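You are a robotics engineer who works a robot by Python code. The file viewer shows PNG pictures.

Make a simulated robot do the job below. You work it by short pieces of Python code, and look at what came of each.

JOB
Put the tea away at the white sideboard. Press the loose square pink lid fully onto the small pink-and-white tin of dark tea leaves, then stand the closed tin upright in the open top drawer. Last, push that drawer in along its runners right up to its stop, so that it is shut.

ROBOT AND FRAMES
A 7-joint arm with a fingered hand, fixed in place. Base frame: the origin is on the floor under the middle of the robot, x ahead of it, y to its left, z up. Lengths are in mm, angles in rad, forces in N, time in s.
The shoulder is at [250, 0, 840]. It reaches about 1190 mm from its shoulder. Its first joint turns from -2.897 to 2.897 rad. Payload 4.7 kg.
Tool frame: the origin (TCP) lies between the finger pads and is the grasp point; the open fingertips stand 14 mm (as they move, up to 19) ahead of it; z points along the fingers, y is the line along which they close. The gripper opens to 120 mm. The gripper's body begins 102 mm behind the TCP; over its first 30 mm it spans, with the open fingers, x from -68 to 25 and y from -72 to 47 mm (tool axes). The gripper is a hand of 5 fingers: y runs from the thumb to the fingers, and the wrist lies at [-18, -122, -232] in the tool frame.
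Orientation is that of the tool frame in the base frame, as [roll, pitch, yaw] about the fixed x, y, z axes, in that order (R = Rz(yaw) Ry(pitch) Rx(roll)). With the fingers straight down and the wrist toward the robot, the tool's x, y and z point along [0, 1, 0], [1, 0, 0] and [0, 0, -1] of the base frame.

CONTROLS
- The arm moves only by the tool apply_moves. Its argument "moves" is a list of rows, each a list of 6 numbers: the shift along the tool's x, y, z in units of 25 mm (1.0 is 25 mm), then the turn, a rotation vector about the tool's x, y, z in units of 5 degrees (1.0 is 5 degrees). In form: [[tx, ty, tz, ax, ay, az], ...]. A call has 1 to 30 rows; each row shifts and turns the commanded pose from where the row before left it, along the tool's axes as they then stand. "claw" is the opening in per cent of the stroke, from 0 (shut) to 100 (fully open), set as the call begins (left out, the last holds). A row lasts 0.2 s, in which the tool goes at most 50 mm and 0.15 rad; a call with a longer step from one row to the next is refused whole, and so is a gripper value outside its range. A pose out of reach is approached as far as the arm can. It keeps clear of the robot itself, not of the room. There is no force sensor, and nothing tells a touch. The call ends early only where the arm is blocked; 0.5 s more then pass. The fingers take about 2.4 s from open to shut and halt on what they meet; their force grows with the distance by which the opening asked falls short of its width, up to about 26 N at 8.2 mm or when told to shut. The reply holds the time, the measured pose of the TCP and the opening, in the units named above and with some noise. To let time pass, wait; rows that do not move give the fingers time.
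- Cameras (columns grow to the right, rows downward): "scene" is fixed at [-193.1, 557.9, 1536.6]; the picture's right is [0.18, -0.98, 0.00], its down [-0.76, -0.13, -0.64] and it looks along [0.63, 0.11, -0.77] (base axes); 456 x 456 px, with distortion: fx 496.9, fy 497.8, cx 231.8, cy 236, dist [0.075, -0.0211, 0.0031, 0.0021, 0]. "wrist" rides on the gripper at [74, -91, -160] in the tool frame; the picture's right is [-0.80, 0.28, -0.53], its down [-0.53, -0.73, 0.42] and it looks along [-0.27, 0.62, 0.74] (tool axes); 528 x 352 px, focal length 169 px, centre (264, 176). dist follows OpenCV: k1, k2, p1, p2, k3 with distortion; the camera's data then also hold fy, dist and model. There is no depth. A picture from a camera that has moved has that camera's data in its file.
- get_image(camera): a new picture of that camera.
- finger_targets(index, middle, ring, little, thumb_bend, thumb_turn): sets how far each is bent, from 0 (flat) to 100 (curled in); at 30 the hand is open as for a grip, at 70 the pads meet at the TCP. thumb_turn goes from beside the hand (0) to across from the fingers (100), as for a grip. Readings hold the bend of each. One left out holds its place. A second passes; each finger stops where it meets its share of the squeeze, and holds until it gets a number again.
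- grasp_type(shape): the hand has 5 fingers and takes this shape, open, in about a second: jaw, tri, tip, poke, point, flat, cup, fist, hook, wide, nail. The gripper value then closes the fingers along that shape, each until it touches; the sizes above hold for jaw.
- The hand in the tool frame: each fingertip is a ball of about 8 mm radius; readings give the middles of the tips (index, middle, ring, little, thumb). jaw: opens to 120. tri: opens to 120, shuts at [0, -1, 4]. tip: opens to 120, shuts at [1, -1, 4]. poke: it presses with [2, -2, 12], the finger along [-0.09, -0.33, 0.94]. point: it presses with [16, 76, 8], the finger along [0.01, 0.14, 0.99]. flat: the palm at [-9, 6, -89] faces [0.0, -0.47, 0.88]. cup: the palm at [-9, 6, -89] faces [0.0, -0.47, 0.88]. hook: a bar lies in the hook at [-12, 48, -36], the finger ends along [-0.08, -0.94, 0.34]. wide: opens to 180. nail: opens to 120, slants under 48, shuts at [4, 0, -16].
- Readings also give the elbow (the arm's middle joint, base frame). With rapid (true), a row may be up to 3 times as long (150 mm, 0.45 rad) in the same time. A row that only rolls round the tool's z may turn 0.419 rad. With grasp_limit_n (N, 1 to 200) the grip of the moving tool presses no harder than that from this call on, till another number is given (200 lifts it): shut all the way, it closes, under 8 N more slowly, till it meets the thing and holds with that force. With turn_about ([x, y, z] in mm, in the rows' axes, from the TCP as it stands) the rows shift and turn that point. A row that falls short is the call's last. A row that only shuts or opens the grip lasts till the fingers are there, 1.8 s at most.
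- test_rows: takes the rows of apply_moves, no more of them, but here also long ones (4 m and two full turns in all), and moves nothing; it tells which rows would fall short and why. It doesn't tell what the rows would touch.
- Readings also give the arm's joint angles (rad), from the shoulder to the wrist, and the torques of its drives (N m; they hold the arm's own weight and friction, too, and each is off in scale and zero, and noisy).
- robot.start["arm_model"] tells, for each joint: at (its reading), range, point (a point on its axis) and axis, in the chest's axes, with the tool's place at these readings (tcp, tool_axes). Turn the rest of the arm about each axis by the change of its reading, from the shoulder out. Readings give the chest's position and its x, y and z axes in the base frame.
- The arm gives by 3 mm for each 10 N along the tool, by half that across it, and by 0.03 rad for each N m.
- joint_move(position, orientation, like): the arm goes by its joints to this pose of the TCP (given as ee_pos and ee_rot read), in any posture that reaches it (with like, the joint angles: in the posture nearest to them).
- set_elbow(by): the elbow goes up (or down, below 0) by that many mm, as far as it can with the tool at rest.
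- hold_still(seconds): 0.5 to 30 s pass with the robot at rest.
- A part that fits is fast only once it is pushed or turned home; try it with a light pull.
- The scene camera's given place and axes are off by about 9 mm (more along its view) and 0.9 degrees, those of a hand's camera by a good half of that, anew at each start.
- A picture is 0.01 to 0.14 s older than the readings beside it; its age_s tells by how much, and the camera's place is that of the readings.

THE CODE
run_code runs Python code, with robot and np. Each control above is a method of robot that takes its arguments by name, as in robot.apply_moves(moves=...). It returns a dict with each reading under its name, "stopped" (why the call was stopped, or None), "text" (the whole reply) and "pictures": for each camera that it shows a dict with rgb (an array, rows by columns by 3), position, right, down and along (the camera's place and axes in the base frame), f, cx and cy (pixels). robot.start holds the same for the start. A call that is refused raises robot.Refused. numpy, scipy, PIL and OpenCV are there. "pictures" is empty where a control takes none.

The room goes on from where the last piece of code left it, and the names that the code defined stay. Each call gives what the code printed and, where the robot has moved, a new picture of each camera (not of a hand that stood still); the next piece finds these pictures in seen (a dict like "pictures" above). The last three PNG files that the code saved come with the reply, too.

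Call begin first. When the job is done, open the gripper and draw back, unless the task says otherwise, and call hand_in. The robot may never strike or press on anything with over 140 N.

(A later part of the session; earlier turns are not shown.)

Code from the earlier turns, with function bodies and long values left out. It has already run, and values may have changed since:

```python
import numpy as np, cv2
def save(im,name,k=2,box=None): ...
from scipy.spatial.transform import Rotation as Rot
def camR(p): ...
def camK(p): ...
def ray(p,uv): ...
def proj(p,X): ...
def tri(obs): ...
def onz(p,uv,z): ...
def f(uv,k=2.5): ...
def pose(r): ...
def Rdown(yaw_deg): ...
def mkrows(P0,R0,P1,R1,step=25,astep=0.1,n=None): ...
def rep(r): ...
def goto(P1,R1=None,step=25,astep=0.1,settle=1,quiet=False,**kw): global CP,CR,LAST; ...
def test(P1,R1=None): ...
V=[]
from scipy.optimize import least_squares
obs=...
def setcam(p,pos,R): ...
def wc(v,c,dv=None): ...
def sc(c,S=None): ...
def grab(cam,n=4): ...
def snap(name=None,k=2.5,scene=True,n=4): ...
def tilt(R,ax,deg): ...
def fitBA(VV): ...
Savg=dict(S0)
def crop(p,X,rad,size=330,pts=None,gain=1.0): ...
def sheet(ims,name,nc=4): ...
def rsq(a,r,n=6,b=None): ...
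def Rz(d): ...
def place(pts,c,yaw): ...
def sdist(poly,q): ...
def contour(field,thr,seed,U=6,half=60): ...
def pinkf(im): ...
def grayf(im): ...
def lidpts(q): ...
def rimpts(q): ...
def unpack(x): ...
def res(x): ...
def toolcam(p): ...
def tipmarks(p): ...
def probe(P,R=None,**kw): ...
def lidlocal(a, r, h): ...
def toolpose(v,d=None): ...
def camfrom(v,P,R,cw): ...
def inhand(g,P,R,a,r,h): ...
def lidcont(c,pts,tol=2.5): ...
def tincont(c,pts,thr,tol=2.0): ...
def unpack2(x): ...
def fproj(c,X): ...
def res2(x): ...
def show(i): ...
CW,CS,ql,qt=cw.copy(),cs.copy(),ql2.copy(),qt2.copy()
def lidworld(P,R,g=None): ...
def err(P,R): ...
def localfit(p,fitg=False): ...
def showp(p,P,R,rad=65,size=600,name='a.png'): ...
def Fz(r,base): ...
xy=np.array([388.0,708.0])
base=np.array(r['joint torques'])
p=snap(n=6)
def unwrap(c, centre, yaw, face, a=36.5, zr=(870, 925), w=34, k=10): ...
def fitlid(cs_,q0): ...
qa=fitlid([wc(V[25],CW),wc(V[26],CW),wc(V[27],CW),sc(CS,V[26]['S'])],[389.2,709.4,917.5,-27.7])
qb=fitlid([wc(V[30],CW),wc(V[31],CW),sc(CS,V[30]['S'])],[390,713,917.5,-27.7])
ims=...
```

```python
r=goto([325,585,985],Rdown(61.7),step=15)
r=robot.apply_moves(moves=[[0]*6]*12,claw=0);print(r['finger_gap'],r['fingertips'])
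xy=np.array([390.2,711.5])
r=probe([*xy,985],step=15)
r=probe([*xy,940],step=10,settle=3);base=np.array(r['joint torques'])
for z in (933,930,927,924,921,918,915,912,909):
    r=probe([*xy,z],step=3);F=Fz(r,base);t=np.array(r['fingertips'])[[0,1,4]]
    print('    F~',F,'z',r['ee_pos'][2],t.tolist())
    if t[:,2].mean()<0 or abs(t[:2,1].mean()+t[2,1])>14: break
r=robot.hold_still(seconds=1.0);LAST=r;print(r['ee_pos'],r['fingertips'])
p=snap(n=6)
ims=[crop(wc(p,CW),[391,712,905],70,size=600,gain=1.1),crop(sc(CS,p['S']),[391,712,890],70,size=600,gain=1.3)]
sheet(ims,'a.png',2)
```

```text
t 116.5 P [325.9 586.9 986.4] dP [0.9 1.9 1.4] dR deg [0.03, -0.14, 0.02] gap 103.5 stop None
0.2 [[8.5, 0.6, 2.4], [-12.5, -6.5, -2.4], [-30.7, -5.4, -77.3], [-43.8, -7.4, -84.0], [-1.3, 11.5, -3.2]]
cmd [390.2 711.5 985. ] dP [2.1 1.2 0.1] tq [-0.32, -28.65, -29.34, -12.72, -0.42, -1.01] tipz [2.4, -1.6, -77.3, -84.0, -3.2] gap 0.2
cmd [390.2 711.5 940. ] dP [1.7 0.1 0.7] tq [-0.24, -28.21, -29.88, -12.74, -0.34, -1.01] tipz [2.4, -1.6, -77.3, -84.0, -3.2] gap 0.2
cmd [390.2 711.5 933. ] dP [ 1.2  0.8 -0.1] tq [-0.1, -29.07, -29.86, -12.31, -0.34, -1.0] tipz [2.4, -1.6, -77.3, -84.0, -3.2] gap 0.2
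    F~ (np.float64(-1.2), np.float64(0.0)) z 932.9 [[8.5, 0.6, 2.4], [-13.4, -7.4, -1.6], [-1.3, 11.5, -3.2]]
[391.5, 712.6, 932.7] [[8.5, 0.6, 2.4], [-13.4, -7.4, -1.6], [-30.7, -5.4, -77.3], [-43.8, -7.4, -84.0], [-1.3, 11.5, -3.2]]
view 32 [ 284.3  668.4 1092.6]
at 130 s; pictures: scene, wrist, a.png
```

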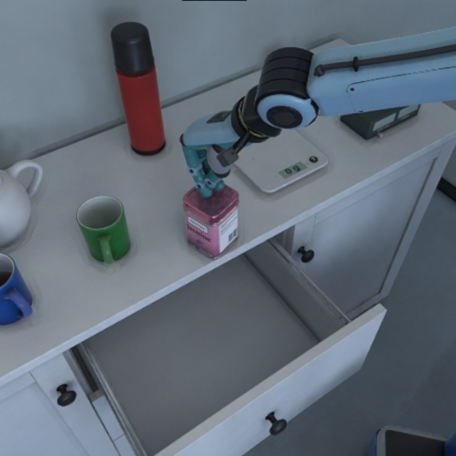

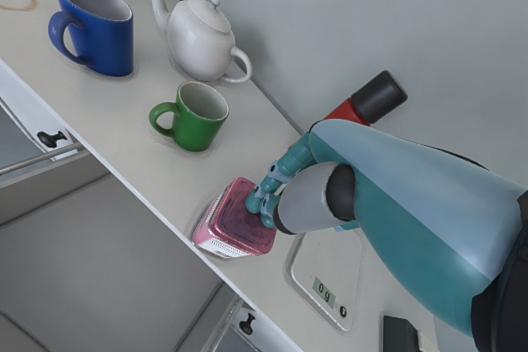

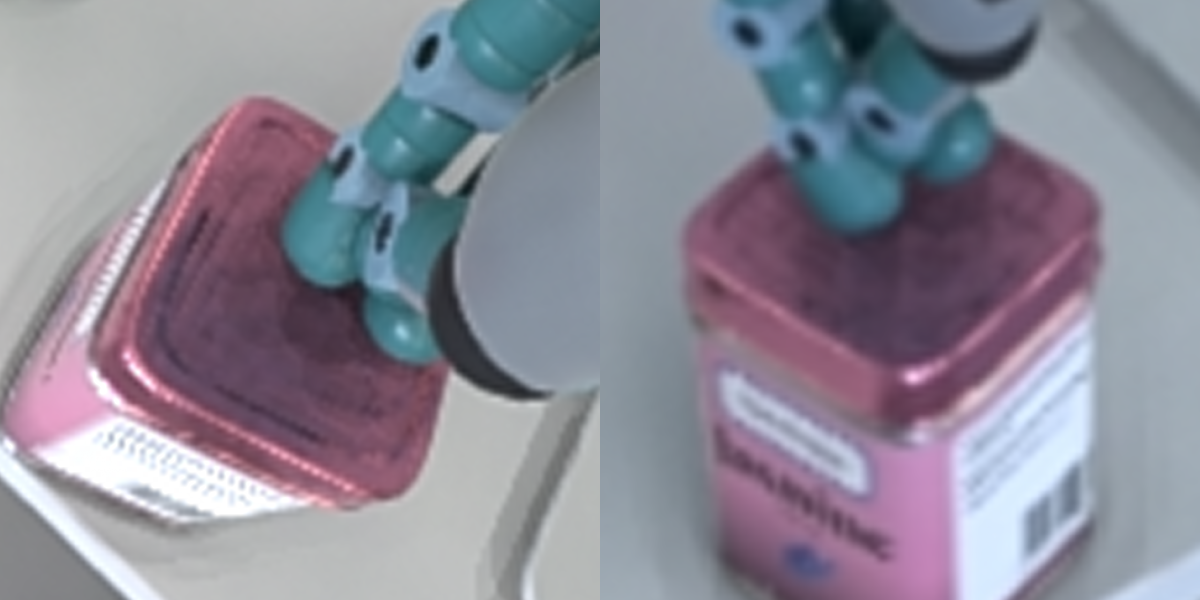

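```python
r=probe([*xy,1000],step=10)
r=robot.apply_moves(moves=[[0]*6]*8,claw=60);print(r['finger_gap'],r['fingertips'])
r=robot.grasp_type(shape='fist');LAST=r;print(r['bend'],r['fingertips'])
r=goto([*xy,1000],Rdown(100),settle=3)
p=snap(n=4)
def axesm(p):
    P,R=toolcam(p);return [(np.array([P+R@np.array(t)]),c) for t,c in (([0,0,-14],(255,0,0)),([0,20,-14],(0,255,0)),([-20,0,-14],(0,0,255)))]
ims=[crop(wc(p,CW),toolcam(p)[0]+[0,0,30],110,size=600,gain=1.1,pts=axesm(p)),crop(sc(CS,p['S']),toolcam(p)[0]+[0,0,30],110,size=600,gain=1.3,pts=axesm(p))]
r=robot.grasp_type(shape='poke');LAST=r;print(r['bend'],r['fingertips'])
p=snap(n=4)
ims+=[crop(wc(p,CW),toolcam(p)[0]+[0,0,30],110,size=600,gain=1.1,pts=axesm(p)),crop(sc(CS,p['S']),toolcam(p)[0]+[0,0,30],110,size=600,gain=1.3,pts=axesm(p))]
sheet(ims,'a.png',2)
```

```text
cmd [ 390.2  711.5 1000. ] dP [ 0.7 -0.7  0. ] tq [-0.29, -27.52, -29.86, -12.95, -0.29, -0.89] tipz [2.8, -3.7, -77.3, -84.0, -4.1] gap 0.2
73.0 [[9.8, 45.5, 5.7], [-9.3, 44.4, 4.4], [-30.1, -7.2, -66.6], [-42.7, -10.0, -72.5], [-0.2, -45.5, 5.4]]
[99.0, 96.0, 98.0, 95.0, 86.0, 66.0] [[6.9, -5.8, -66.2], [-12.2, -8.6, -61.6], [-29.8, -11.8, -71.3], [-44.2, -12.2, -72.3], [24.3, 22.8, -21.8]]
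t 138.0 P [ 392.5  712.5 1001.1] dP [2.3 1.  1.1] dR deg [0.34, -0.06, 0.0] gap 114.2 stop None
view 33 [ 335.3  609.7 1159.3]
[70.0, 92.0, 93.0, 93.0, 100.0, 91.0] [[1.9, 4.0, 5.2], [-9.7, -3.8, -55.0], [-30.6, -8.0, -63.0], [-45.1, -10.2, -68.6], [14.6, 0.9, -44.3]]
view 34 [ 335.3  609.5 1159.2]
at 140 s; pictures: scene, wrist, a.png
```

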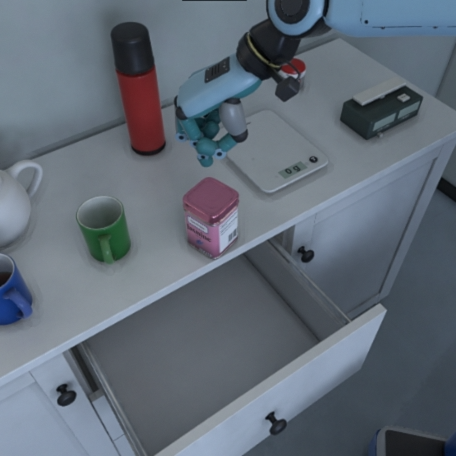

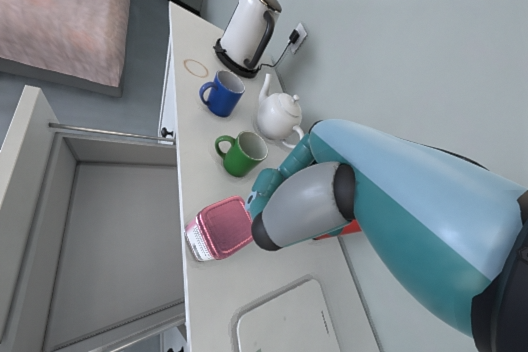

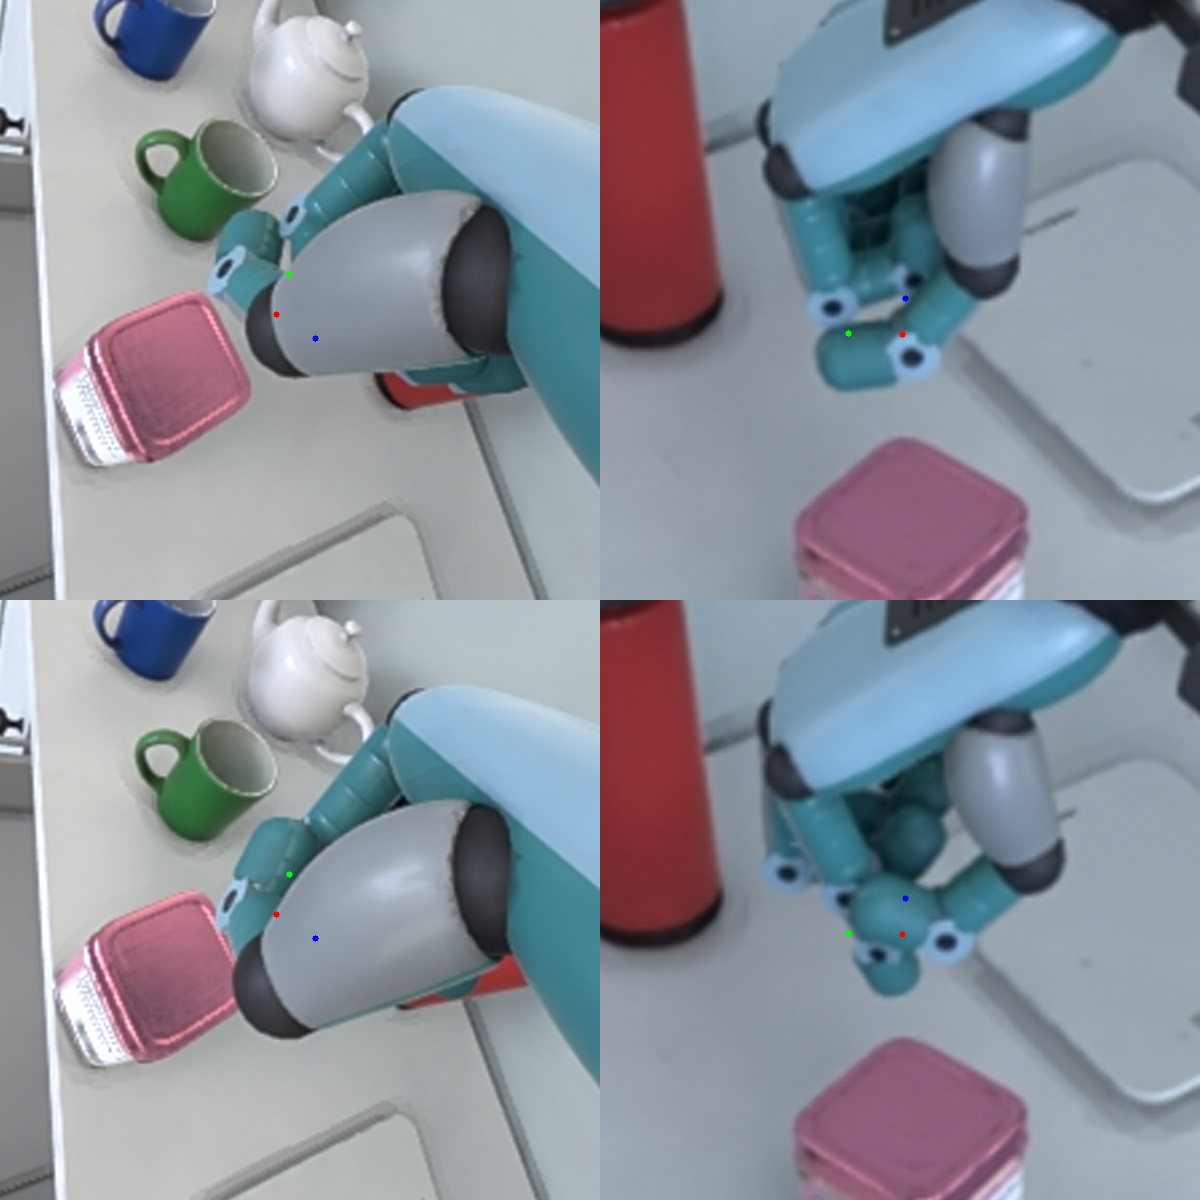

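```python
r=robot.grasp_type(shape='tri');print(r['bend'],r['fingertips'])
r=robot.apply_moves(moves=[[0]*6]*5,claw=88);print(r['finger_gap'],r['fingertips'])
r=goto([*xy,1000],Rdown(61.5),settle=2)
r=probe([*xy,950],step=12);p=snap()
qc=fitlid([wc(p,CW),sc(CS,V[33]['S'])],qb)
r=probe([*xy,913.5],step=6,settle=3)
r=robot.apply_moves(moves=[[0]*6]*3,claw=72)
r=robot.apply_moves(moves=[[0]*6]*8,claw=0,grasp_limit_n=10);LAST=r;print(r['finger_gap'],r['fingertips'],r['joint torques'])
p0=snap()
r=probe([*xy,922],step=2,settle=4);p1=snap()
ims=[crop(wc(p,CW),[391,712,880],80,size=600,gain=1.1) for p in (p0,p1)]+[crop(sc(CS,p['S']),[391,712,870],80,size=600,gain=1.3) for p in (p0,p1)]
sheet(ims,'a.png',2)
```

```text
[34.0, 36.0, 95.0, 96.0, 34.0, 98.0] [[8.1, 58.3, 7.5], [-9.3, 60.2, 4.0], [-30.1, -7.9, -65.1], [-44.4, -10.1, -72.9], [0.3, -65.0, 3.1]]
107.2 [[10.0, 61.0, 4.8], [-9.7, 60.8, 5.4], [-30.1, -8.6, -66.2], [-44.4, -10.1, -72.9], [-0.8, -62.1, 4.0]]
t 144.0 P [ 390.9  712.7 1000.3] dP [0.7 1.2 0.3] dR deg [0.05, 0.17, 0.05] gap 107.2 stop None
cmd [390.2 711.5 950. ] dP [1.1 0.6 0.3] tq [-0.31, -28.47, -30.06, -12.47, -0.41, -1.03] tipz [4.8, 5.4, -66.2, -72.9, 4.0] gap 107.2
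view 35 [ 284.3  668.7 1110.3]
[44, 41] [390.39 712.54 917.42 -26.73]
cmd [390.2 711.5 913.5] dP [0.4 0.5 0.6] tq [-0.28, -28.52, -30.77, -12.67, -0.31, -0.9] tipz [4.8, 5.4, -66.2, -72.9, 4.0] gap 107.2
76.0 [[10.4, 48.1, 4.9], [-10.0, 47.5, 3.6], [-30.7, -5.6, -78.6], [-44.3, -6.9, -84.1], [0.2, -47.4, 3.9]] [-0.42, -28.97, -30.92, -12.61, -0.41, -1.04, -0.02]
view 36 [ 285.   668.2 1075. ]
cmd [390.2 711.5 922. ] dP [1.2 0.5 0.6] tq [-0.44, -30.81, -32.8, -13.83, -0.4, -1.14] tipz [4.9, 3.6, -78.6, -84.1, 3.9] gap 76.1
view 37 [ 283.8  668.8 1083.1]
at 153 s; pictures: scene, wrist, a.png
```

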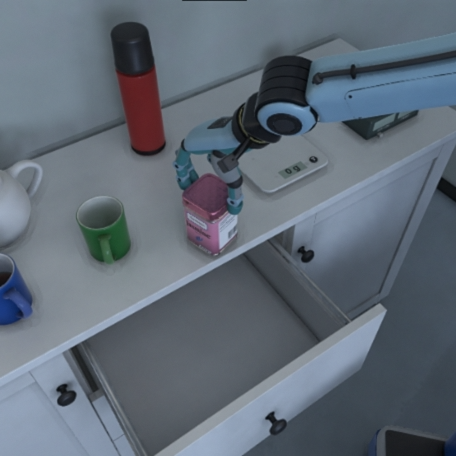

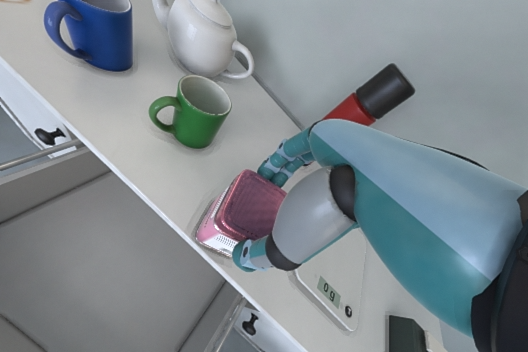

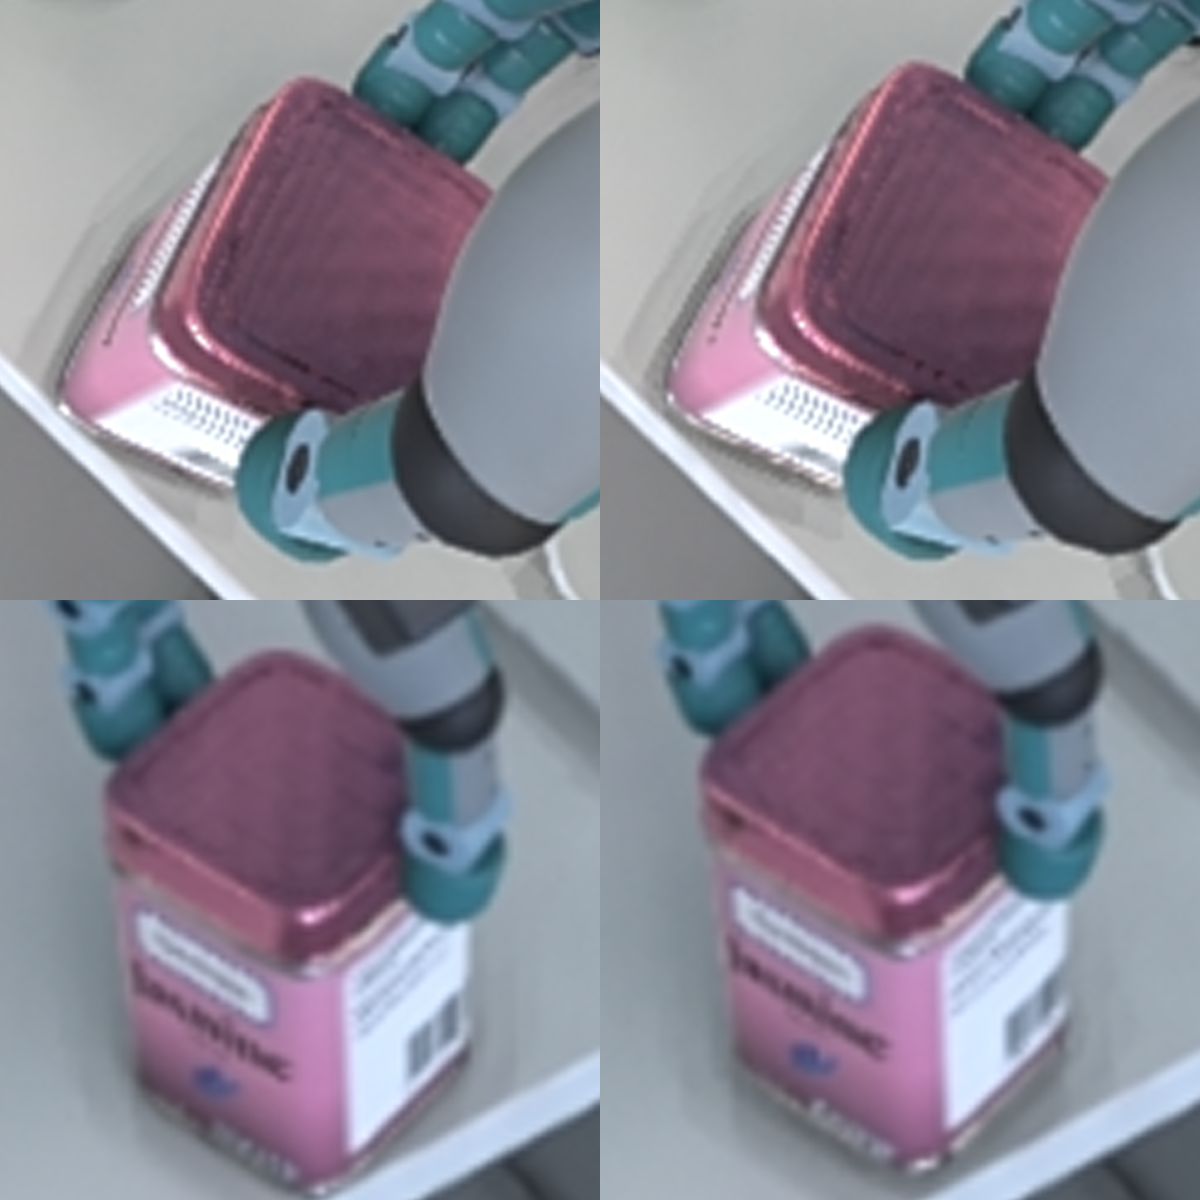

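```python
xy2=xy+[14,14]
r=probe([*xy2,922],step=4)
for z in (917,914.5,913,912):
    r=probe([*xy2,z],step=2)
r=robot.apply_moves(moves=[[0]*6]*5,claw=88,grasp_limit_n=200);print(r['finger_gap'])
r=probe([*xy2,1000],step=10,settle=3);pa=snap(n=6)
r=robot.grasp_type(shape='poke');LAST=r;print(r['bend'],r['fingertips'])
d=np.array([-0.09,-0.33,0.94]);d/=np.linalg.norm(d)
ax=np.cross(d,[0,0,1]);Rp=Rdown(61.5)@Rot.from_rotvec(ax/np.linalg.norm(ax)*np.arccos(d[2])).as_matrix();print(Rp@d)
r=goto([*xy2,990],Rp,settle=3);print(r['joint angles'],r['fingertips']);pb=snap(n=6)
qd=fitlid([wc(pa,CW),wc(pb,CW),sc(CS,pa['S'])],[405,727,916,-28])
ims=[crop(wc(pb,CW),[405,727,950],100,size=600,gain=1.1,pts=tipmarks(pb)),crop(sc(CS,pb['S']),[405,727,950],120,size=600,gain=1.3,pts=tipmarks(pb))]
sheet(ims,'a.png',2)
```

```text
cmd [404.2 725.5 922. ] dP [ 0.4  0.8 -0.2] tq [-0.7, -31.53, -33.2, -13.99, -0.43, -1.2] tipz [4.9, 3.6, -78.6, -84.1, 3.9] gap 76.1
cmd [404.2 725.5 917. ] dP [-0.2  0.4  0.7] tq [-0.43, -31.52, -33.49, -14.01, -0.4, -1.21] tipz [4.9, 3.6, -78.6, -84.1, 3.9] gap 76.1
cmd [404.2 725.5 914.5] dP [ 1.3 -0.1 -0.4] tq [-0.3, -32.08, -33.55, -13.66, -0.39, -1.19] tipz [4.9, 4.6, -78.6, -84.1, 3.9] gap 75.8
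cmd [404.2 725.5 913. ] dP [1.  0.5 1.4] tq [-0.86, -30.22, -31.49, -12.77, -0.35, -0.9] tipz [4.9, 4.6, -78.6, -84.1, 4.2] gap 75.8
cmd [404.2 725.5 912. ] dP [1.  0.7 2.1] tq [-0.52, -27.99, -29.58, -11.82, -0.24, -0.79] tipz [4.9, 4.6, -78.6, -84.1, 4.2] gap 75.7
105.7
cmd [ 404.2  725.5 1000. ] dP [0.4 1.9 0.9] tq [-0.72, -28.94, -30.65, -13.11, -0.36, -0.94] tipz [5.8, 5.3, -66.4, -73.7, 3.8] gap 105.7
view 38 [ 298.5  683.7 1161.7]
[71.0, 90.0, 92.0, 92.0, 100.0, 94.0] [[1.9, 2.8, 4.1], [-11.2, -3.7, -50.6], [-29.6, -9.1, -59.0], [-45.4, -9.8, -65.8], [12.6, 0.2, -45.0]]
[ 0.  0. -1.]
t 166.2 P [405.6 728.  990.5] dP [1.4 2.5 0.5] dR deg [-0.11, -0.21, -0.26] gap 0.1 stop None
[-1.396, 0.082, 0.232, 1.67, -0.855, 0.278, 1.082] [[2.8, -1.2, 3.4], [-11.2, -4.9, -56.0], [-30.3, -8.7, -65.6], [-44.4, -10.2, -73.1], [8.7, -4.1, -48.8]]
view 39 [ 285.6  634.3 1117.1]
[46, 47, 38] [405.39 728.08 916.4  -27.28]
at 166 s; pictures: scene, wrist, a.png
```

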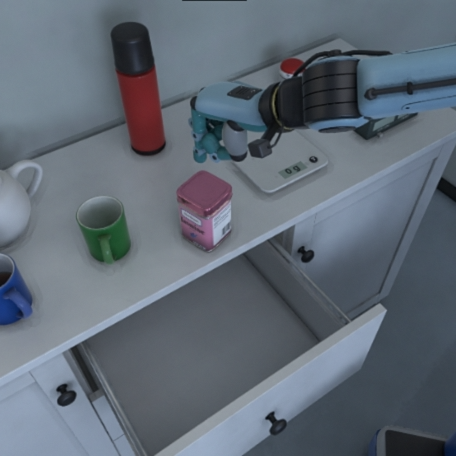

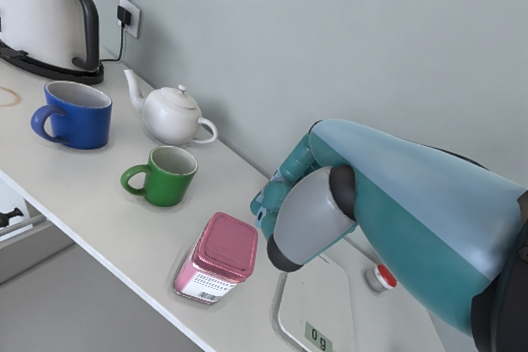

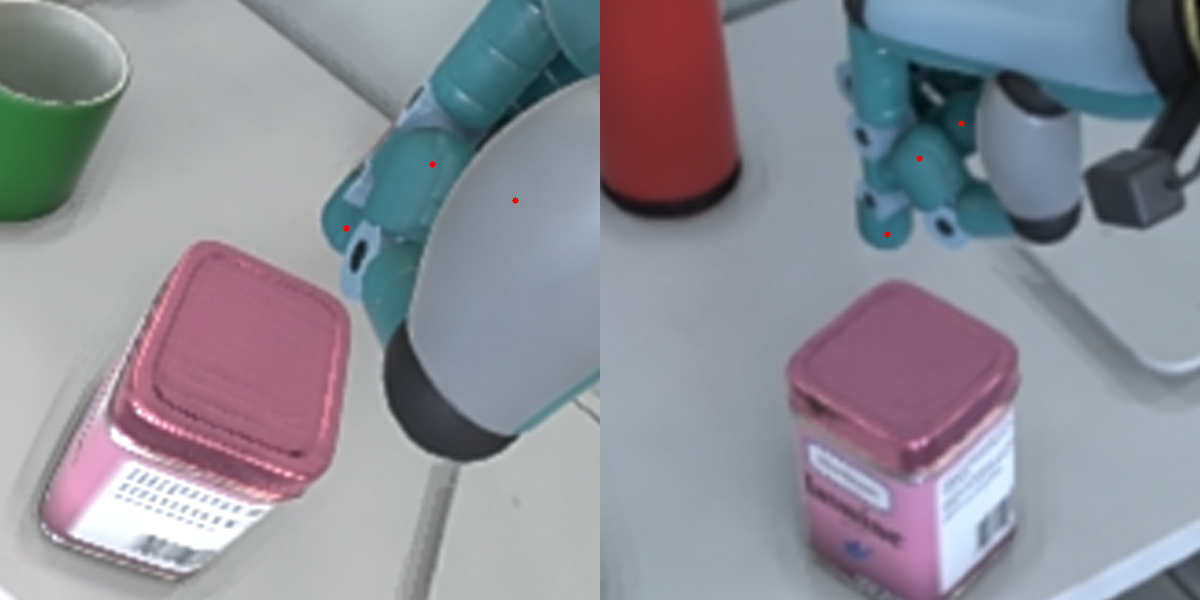

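```python
tip=np.array([2.8,-1.2,3.4]);toff=Rp@tip;print(toff)
c=np.array([qd[0]-1.5,qd[1]-1.7])-toff[:2]
r=probe([*c,945],step=10,settle=3);base=np.array(r['joint torques'])
for z in (934,930,927,924,921,918,915,912,909,906):
    r=probe([*c,z],step=3);F=Fz(r,base);P,R=pose(r);t=np.array(r['fingertips'][0])
    print('    F~',F,'tip',t,'world',P+R@t)
    if np.linalg.norm(t-tip)>7 or np.mean(F)>44: break
p=snap(n=6)
ims=[crop(wc(p,CW),[405,727,905],70,size=600,gain=1.1),crop(sc(CS,p['S']),[405,727,890],80,size=600,gain=1.3)]
sheet(ims,'a.png',2)
```

```text
[-2.76  1.44 -3.34]
cmd [406.6 724.9 945. ] dP [-0.35  0.96  0.5 ] tq [-0.48, -25.23, -31.03, -12.77, -0.35, -0.56] tipz [3.4, -56.0, -65.6, -73.1, -48.8] gap 0.1
cmd [406.6 724.9 934. ] dP [ 0.35  1.86 -0.2 ] tq [-0.52, -25.52, -31.45, -12.78, -0.4, -0.53] tipz [3.4, -56.0, -65.6, -73.1, -48.8] gap 0.1
    F~ (np.float64(-0.4), np.float64(-0.6)) tip [ 2.8 -1.2  3.4] world [404.26 728.24 930.45]
cmd [406.6 724.9 930. ] dP [1.35 0.76 0.9 ] tq [-0.34, -25.24, -31.3, -12.82, -0.37, -0.42] tipz [3.4, -56.0, -65.6, -73.1, -48.8] gap 0.1
    F~ (np.float64(-0.0), np.float64(-0.4)) tip [ 2.8 -1.2  3.4] world [405.26 727.14 927.55]
cmd [406.6 724.9 927. ] dP [1.55 0.86 0.5 ] tq [-0.38, -25.35, -31.74, -12.78, -0.4, -0.48] tipz [3.4, -56.0, -65.6, -73.1, -48.8] gap 0.1
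    F~ (np.float64(-0.2), np.float64(-1.0)) tip [ 2.8 -1.2  3.4] world [405.45 727.24 924.15]
cmd [406.6 724.9 924. ] dP [0.25 0.16 2.8 ] tq [-0.41, -23.18, -29.08, -11.35, -0.36, -0.34] tipz [3.9, -56.0, -65.6, -73.1, -48.8] gap 0.1
    F~ (np.float64(2.8), np.float64(2.7)) tip [ 3.3 -0.4  3.9] world [404.13 727.6  923.29]
cmd [406.6 724.9 921. ] dP [-0.25 -0.04  5.5 ] tq [-0.47, -20.31, -25.82, -10.03, -0.34, -0.24] tipz [4.1, -56.0, -65.6, -73.1, -48.8] gap 0.1
    F~ (np.float64(6.8), np.float64(7.2)) tip [3.2 0.9 4.1] world [404.33 728.5  923.24]
cmd [406.6 724.9 918. ] dP [-0.15  0.36  8.4 ] tq [-0.73, -16.15, -21.34, -7.68, -0.19, -0.34] tipz [4.1, -56.0, -65.6, -73.1, -48.8] gap 0.1
    F~ (np.float64(12.5), np.float64(13.5)) tip [3.2 0.9 4.1] world [404.43 728.91 923.15]
cmd [406.6 724.9 915. ] dP [-0.05  0.36 11.3 ] tq [-0.03, -12.77, -16.78, -5.66, -0.2, 0.12] tipz [3.6, -56.0, -65.6, -73.1, -48.8] gap 0.1
    F~ (np.float64(17.2), np.float64(19.8)) tip [3.1 0.4 3.6] world [404.35 728.29 923.34]
cmd [406.6 724.9 912. ] dP [ 1.35  1.06 13.3 ] tq [-0.19, -8.79, -12.2, -3.4, -0.13, 0.39] tipz [4.5, -56.0, -65.6, -73.1, -48.8] gap 0.1
    F~ (np.float64(22.7), np.float64(26.2)) tip [3.  1.4 4.5] world [406.39 730.08 921.85]
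cmd [406.6 724.9 909. ] dP [ 1.05  1.16 15.9 ] tq [0.38, -5.88, -10.0, -1.52, 0.04, 0.52] tipz [3.5, -56.0, -65.6, -73.1, -48.8] gap 0.1
    F~ (np.float64(26.7), np.float64(29.2)) tip [3.7 0.1 3.5] world [404.76 729.1  922.02]
cmd [406.6 724.9 906. ] dP [ 0.85  0.96 19.1 ] tq [0.22, -1.78, -3.84, 1.03, 0.02, 0.77] tipz [4.5, -56.0, -65.6, -73.1, -48.8] gap 0.1
    F~ (np.float64(32.3), np.float64(37.8)) tip [2.7 1.5 4.5] world [406.18 729.95 921.69]
view 40 [ 287.6  629.9 1051.4]
at 176 s; pictures: scene, wrist, a.png
```

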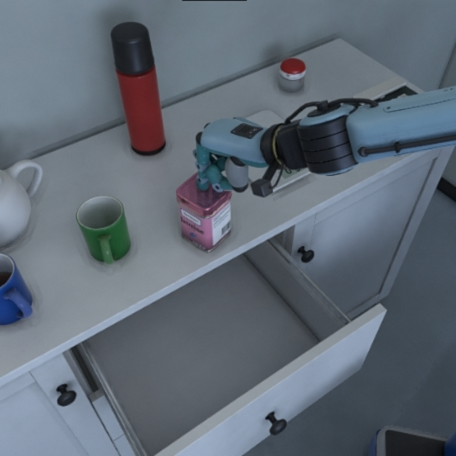

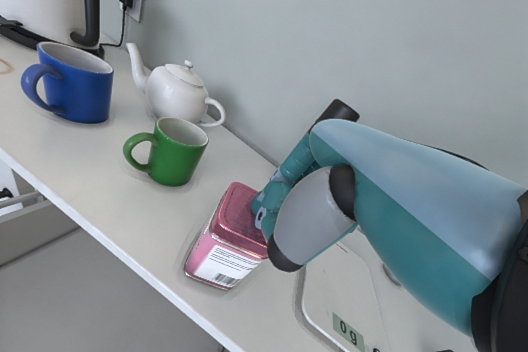

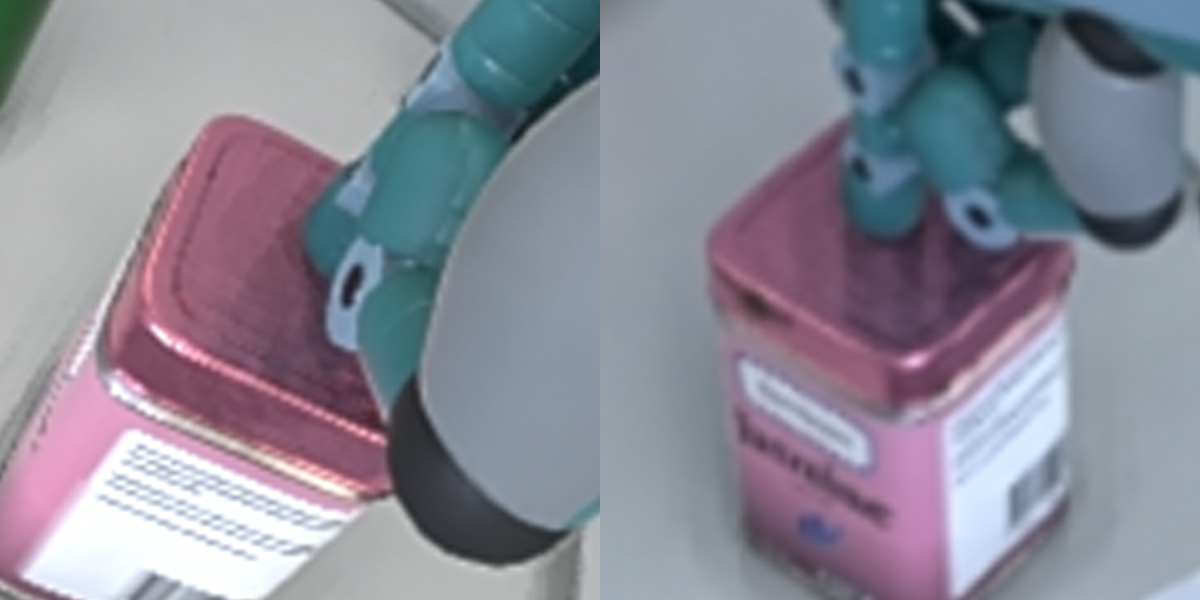

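```python
for z in (903.5,901,906,912,918,921,924,932,924,921,918,915,924,945):
    r=goto([*c,z],step=3,quiet=True,settle=2);F=Fz(r,base);P,R=pose(r);t=np.array(r['fingertips'][0])
    print(z,'F~',[float(v) for v in F],'z',P[2],'tip',t,'world',P+R@t)
    if z==901: pf=snap(n=6)
r=goto([*xy2,990],Rp,settle=3);pb2=snap(n=6)
qe=fitlid([wc(pb2,CW),sc(CS,pb2['S'])],qd)
ims=[unwrap(wc(pb,CW),qd,qd[3],1,w=22),unwrap(wc(pb2,CW),qd,qd[3],1,w=22),unwrap(wc(pf,CW),qd,qd[3],1,w=22)]
sheet(ims,'a.png',3)
sheet([crop(wc(p,CW),[405,727,880],70,size=600,gain=1.1) for p in (pb,pb2)]+[crop(sc(CS,p['S']),[405,727,880],70,size=600,gain=1.3) for p in (pb,pb2)],'b.png',2)
```

```text
903.5 F~ [35.8, 42.1] z 925.5 tip [2.7 1.5 4.5] world [406.58 730.56 922.1 ]
901 F~ [40.4, 48.6] z 925.4 tip [2.6 1.5 3.3] world [405.38 729.79 923.1 ]
view 41 [ 288.6  630.8 1049.3]
906 F~ [33.3, 40.5] z 927.7 tip [ 3.5 -1.6  2.9] world [405.22 728.13 924.77]
912 F~ [24.7, 29.3] z 927.1 tip [ 3.5 -1.6  2.9] world [405.31 727.62 924.17]
918 F~ [14.5, 17.1] z 927.4 tip [ 4.  -5.8  1.5] world [402.3  724.31 924.4 ]
921 F~ [8.0, 8.6] z 926.1 tip [ 4.5 -7.1  1.8] world [398.57 723.05 922.47]
924 F~ [3.8, 2.2] z 926.2 tip [ 3.3 -1.5  2.2] world [404.16 726.63 923.94]
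932 F~ [0.6, -1.7] z 932.5 tip [2.2 0.8 4. ] world [406.56 728.9  929.2 ]
924 F~ [3.5, 3.4] z 926.0 tip [2.2 0.8 4. ] world [406.65 729.01 922.7 ]
921 F~ [8.3, 9.4] z 925.8 tip [2.2 0.8 4. ] world [406.25 729.32 922.52]
918 F~ [13.8, 15.6] z 925.9 tip [2.2 0.8 4. ] world [406.44 729.43 922.63]
915 F~ [17.5, 20.4] z 925.8 tip [2.2 0.8 4. ] world [406.33 729.14 922.54]
924 F~ [3.7, 2.2] z 925.8 tip [ 3.2 -1.   2.8] world [405.24 727.5  923.13]
945 F~ [1.1, -0.6] z 945.5 tip [ 3.1 -2.8  3.5] world [403.84 726.39 941.57]
t 193.5 P [403.1 723.7 989.1] dP [-1.1 -1.8 -0.9] dR deg [-0.13, -0.0, -0.08] gap 0.1 stop None
view 42 [ 285.   632.9 1117.3]
[44, 38] [405.56 729.6  916.81 -28.4 ]
at 194 s; pictures: scene, wrist, a.png, b.png
```

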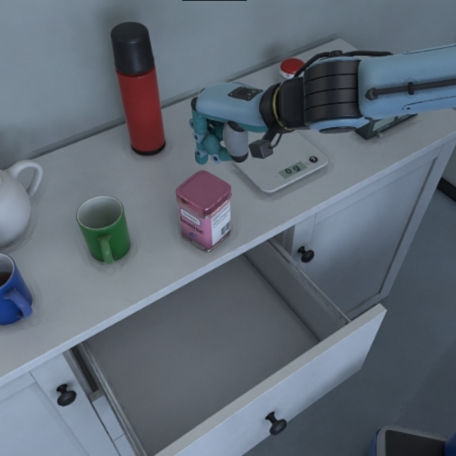

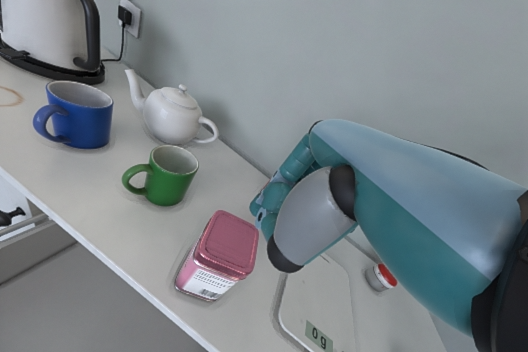

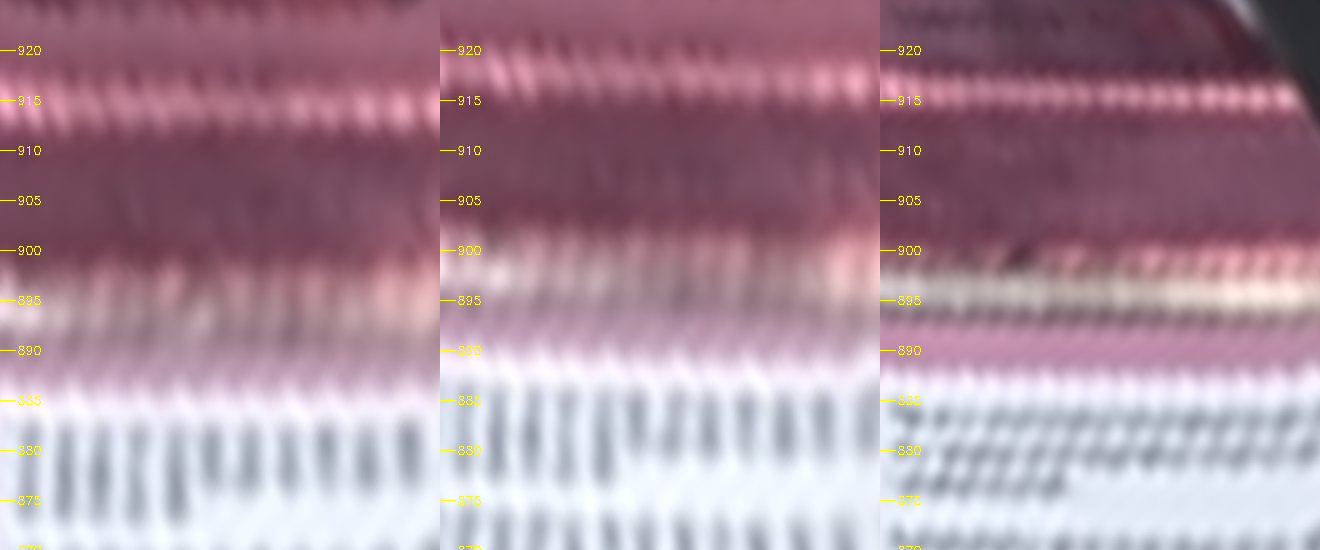

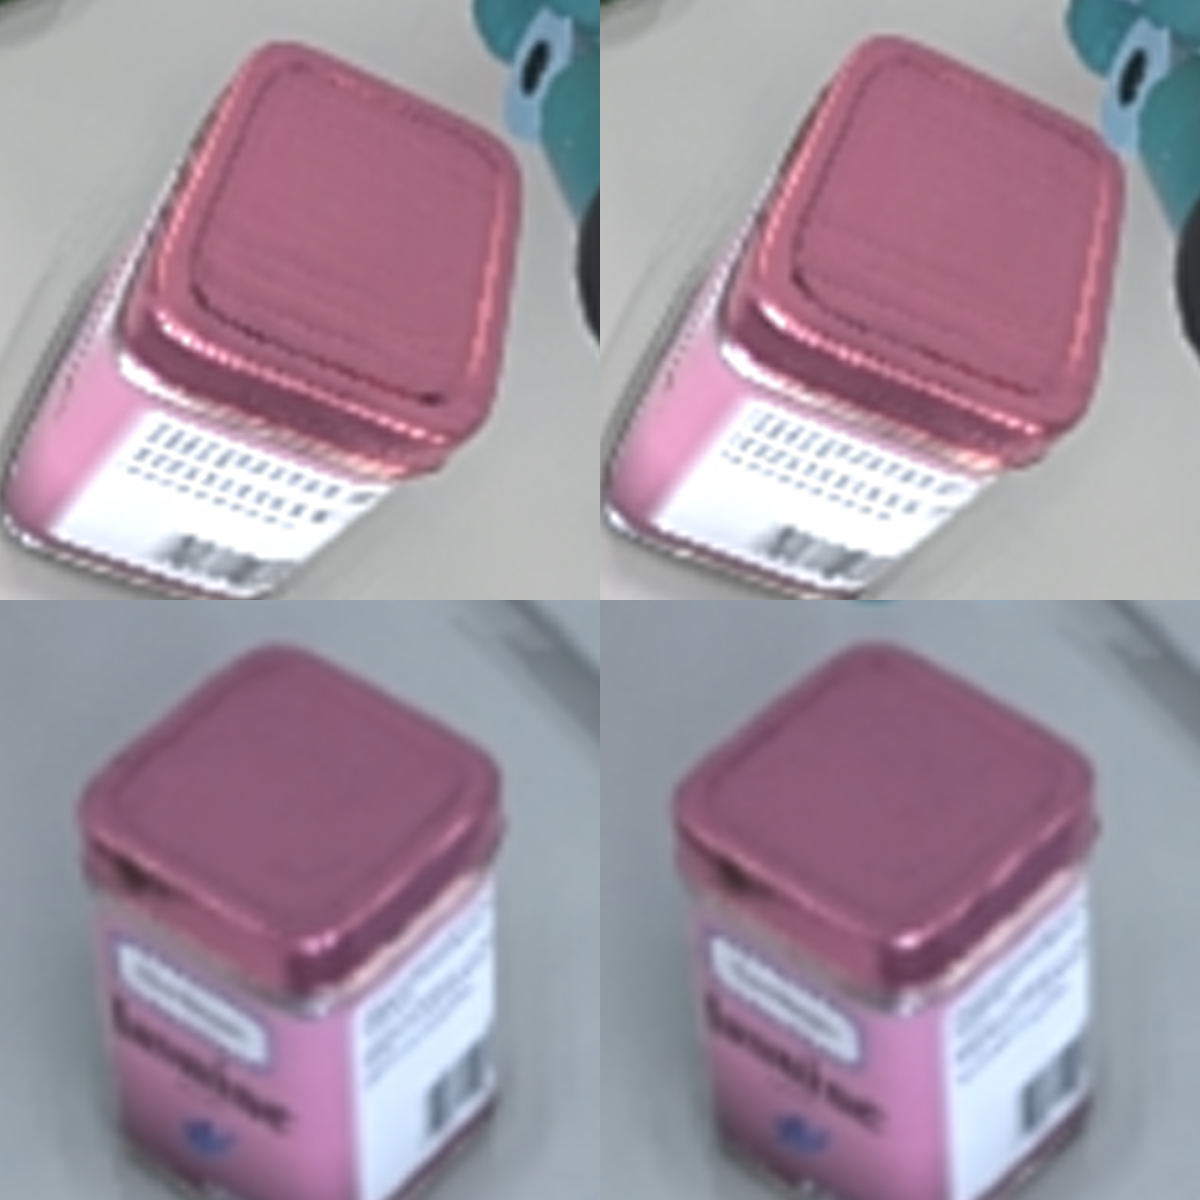

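```python
Wc=[wc(v,CW) for v in V];Sc=sc(CS,Savg)
def T(d): return tri([((Sc if k=='S' else Wc[k]),f(uv)) for k,uv in d.items()])
UV=np.array([[-1,1,0],[1,1,0],[0,0,2**.5]])/2**.5
def uvz(X): return UV@np.array(X)
def xyz(q): return UV.T@np.array(q,float)
for n,d in {'front top R outer':{'S':(967,775),7:(530,802),1:(634,835)},'front top R inner':{'S':(950,757),7:(528,783),1:(634,812)},'knob':{'S':(696,1068),7:(271,795)},'dFR':obs['dFR'],'dFL':obs['dFL'],'knobR':obs['knobR'],'knobL':obs['knobL']}.items():
    X_,e=T(d);print(n,X_,uvz(X_),e)
for k,uv in (('S',(0,945)),('S',(1140,328)),(4,(0,838)),(4,(670,562)),(6,(537,28)),(6,(448,870)),(3,(235,878))):
    print('edge',k,uvz(onz(Sc if k=='S' else Wc[k],f(uv),800.5)))
for z in (770,780):print(uvz(onz(Wc[6],f((265,124)),z)),uvz(onz(Wc[6],f((287,132)),z)))
r=robot.grasp_type(shape='jaw');r=robot.apply_moves(moves=[[0]*6]*4,claw=90);print(r['finger_gap'],r['fingertips'])
r=goto(xyz([300,630,1000]),Rdown(135),step=15,settle=3);print(r['joint angles'],r['elbow']);p=snap('a.png')
test(xyz([300,618,655]),Rdown(135))
```

```text
front top R outer [316.   389.51 772.45] [ 51.97 498.87 772.45] [0.3, 1.1, 1.3]
front top R inner [324.02 404.97 777.62] [ 57.24 515.47 777.62] [3.2, 3.5, 0.9]
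knob [122.83 545.05 658.76] [298.56 472.26 658.76] [0.2, 0.2]
dFR [305.46 446.52 576.43] [ 99.74 531.72 576.43] [1.1, 2.2, 2.1, 2.5, 2.8, 3.0]
dFL [ 25.09 727.66 580.23] [496.8  532.27 580.23] [2.0, 1.8, 1.9, 1.3, 1.0]
knobR [494.1  529.89 658.82] [ 25.3  724.07 658.82] [0.8, 1.1, 2.0, 1.6, 1.7, 1.1, 2.3]
knobL [104.75 921.   652.9 ] [577.17 725.31 652.9 ] [0.7, 0.7, 0.6, 0.4]
edge S [638.18 735.32 800.5 ]
edge S [-389.85  737.56  800.5 ]
edge 4 [376.64 737.67 800.5 ]
edge 4 [-13.89 736.33 800.5 ]
edge 6 [1040.5   735.63  800.5 ]
edge 6 [-49.62 739.89 800.5 ]
edge 3 [405.71 738.18 800.5 ]
[551.7 499.1 770. ] [553.66 515.49 770.  ]
[538.74 503.66 780.  ] [540.64 519.63 780.  ]
109.7 [[7.0, 58.3, 6.7], [-12.9, 62.3, 6.0], [-32.5, 63.4, -0.3], [-50.5, 59.3, -18.6], [-0.3, -63.1, 3.6]]
t 199.1 P [ 235.8  657.5 1000.9] dP [ 2.45 -0.11  0.9 ] dR deg [0.02, -0.15, 0.18] gap 109.7 stop None
[-1.428, 0.227, 0.044, 1.555, 0.614, 0.99, -1.192] [271.7, 159.9, 1302.4]
view 43 [ 248.2  543.6 1159.8]
every row is in reach
fingertips at the last pose, as now bent (base frame): [[180.0, 687.0, 648.0], [191.0, 703.0, 650.0], [204.0, 718.0, 655.0], [219.0, 729.0, 674.0], [270.0, 606.0, 651.0]]
at 199 s; pictures: scene, wrist, a.png
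```

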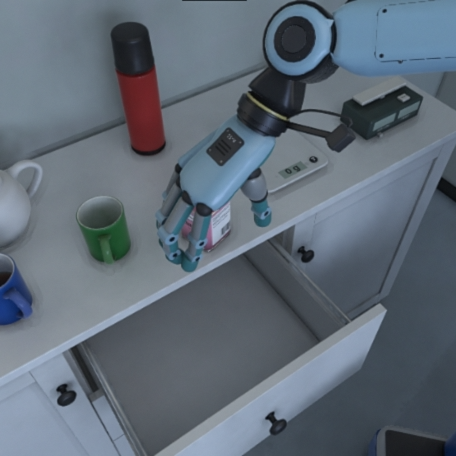

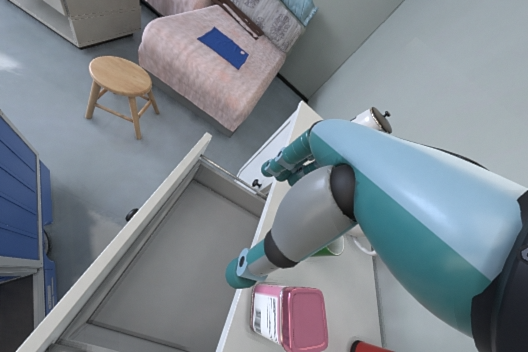

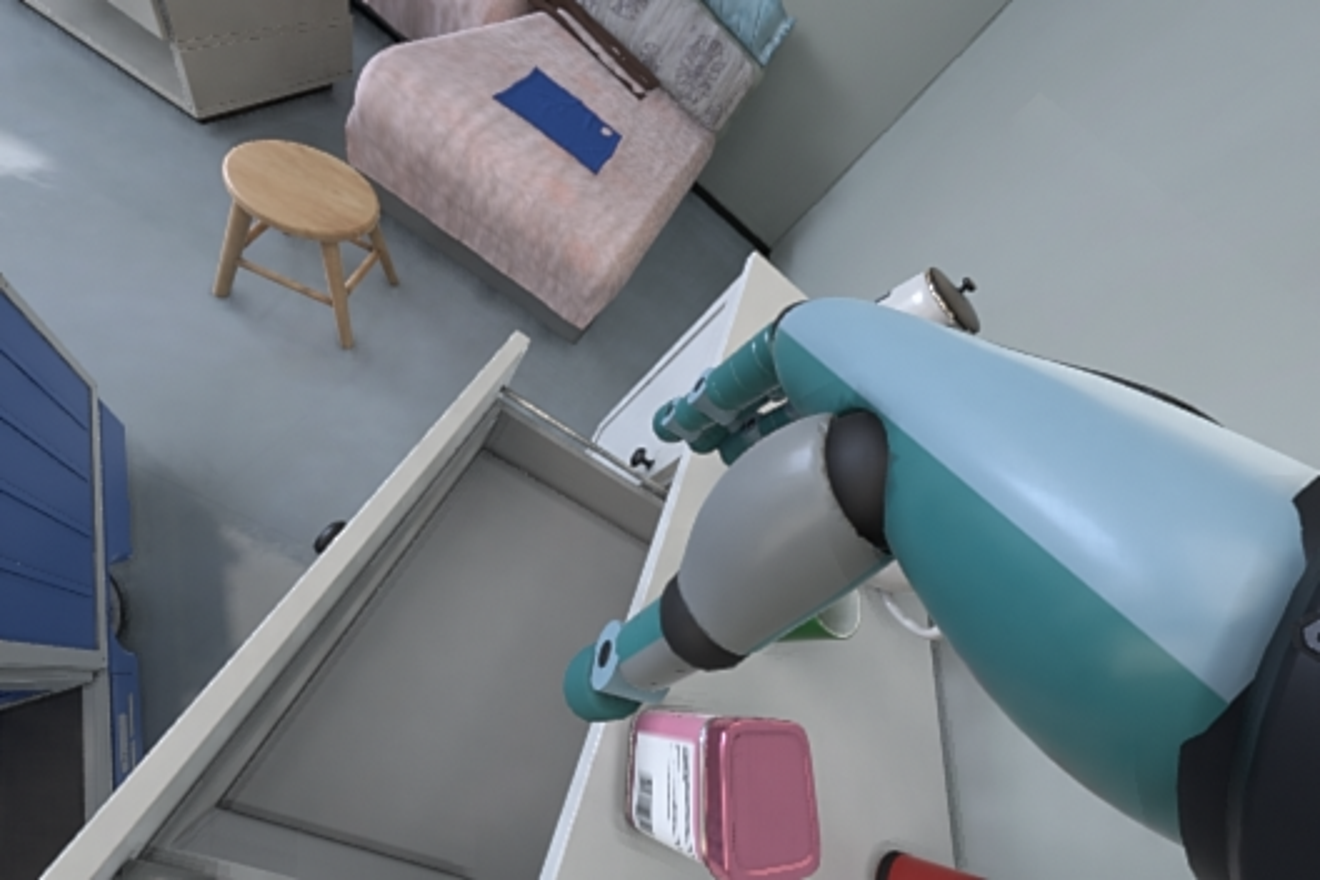

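```python
Rg=Rdown(61.8);g_xy=np.array([404.1,727.5])+7*Rg[:2,0]
r=goto([*g_xy,1000],Rg,step=15,settle=2)
r=robot.apply_moves(moves=[[0]*6]*3,claw=95);print(r['finger_gap'],r['fingertips'])
r=probe([*g_xy,945],step=12);p=snap();qf=fitlid([wc(p,CW),sc(CS,pb2['S'])],qe)
r=probe([*g_xy,886],step=8,settle=3);p0=snap()
r=robot.apply_moves(moves=[[0]*6]*4,claw=72);print(r['finger_gap'],r['fingertips'])
r=robot.apply_moves(moves=[[0]*6]*8,claw=0,grasp_limit_n=15);LAST=r;print(r['finger_gap'],r['bend'],r['fingertips'],r['joint torques'])
p1=snap()
ims=[crop(wc(p,CW),[405,729,880],90,size=600,gain=1.1) for p in (p0,p1)]+[crop(sc(CS,p['S']),[405,729,870],90,size=600,gain=1.3) for p in (p0,p1)]
sheet(ims,'a.png',2)
```

```text
t 202.6 P [ 400.   732.6 1000.2] dP [2.07 1.79 0.2 ] dR deg [-0.02, 0.01, -0.08] gap 109.7 stop None
112.9 [[8.0, 65.3, 5.5], [-13.3, 65.1, 4.3], [-33.5, 66.0, 0.0], [-50.8, 62.8, -20.0], [-0.4, -66.2, 3.3]]
cmd [397.9 730.8 945. ] dP [-0.73  1.19  1.  ] tq [-0.19, -30.74, -30.23, -12.38, -0.43, -1.03] tipz [5.5, 4.3, 0.0, -20.0, 3.3] gap 112.9
view 44 [ 289.8  688.4 1104.3]
[29, 38] [402.59 728.18 919.62 -28.51]
cmd [397.9 730.8 886. ] dP [1.07 1.69 0.  ] tq [-0.31, -31.03, -31.27, -12.36, -0.37, -0.96] tipz [5.5, 4.3, 0.0, -20.0, 3.3] gap 112.9
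view 45 [ 291.1  688.2 1046.2]
89.1 [[7.1, 50.6, 5.0], [-13.5, 50.7, 5.5], [-33.4, 53.6, 0.2], [-51.4, 53.7, -15.9], [0.7, -53.1, 4.4]]
67.7 [48.0, 48.0, 50.0, 53.0, 47.0, 99.0] [[7.3, 40.4, 5.2], [-13.3, 41.6, 5.5], [-32.9, 39.2, 0.5], [-51.0, 37.1, -15.0], [1.6, -44.6, 4.0]] [-0.41, -31.83, -31.8, -12.39, -0.33, -0.94, -0.03]
view 46 [ 291.9  688.9 1045.6]
at 212 s; pictures: scene, wrist, a.png
```

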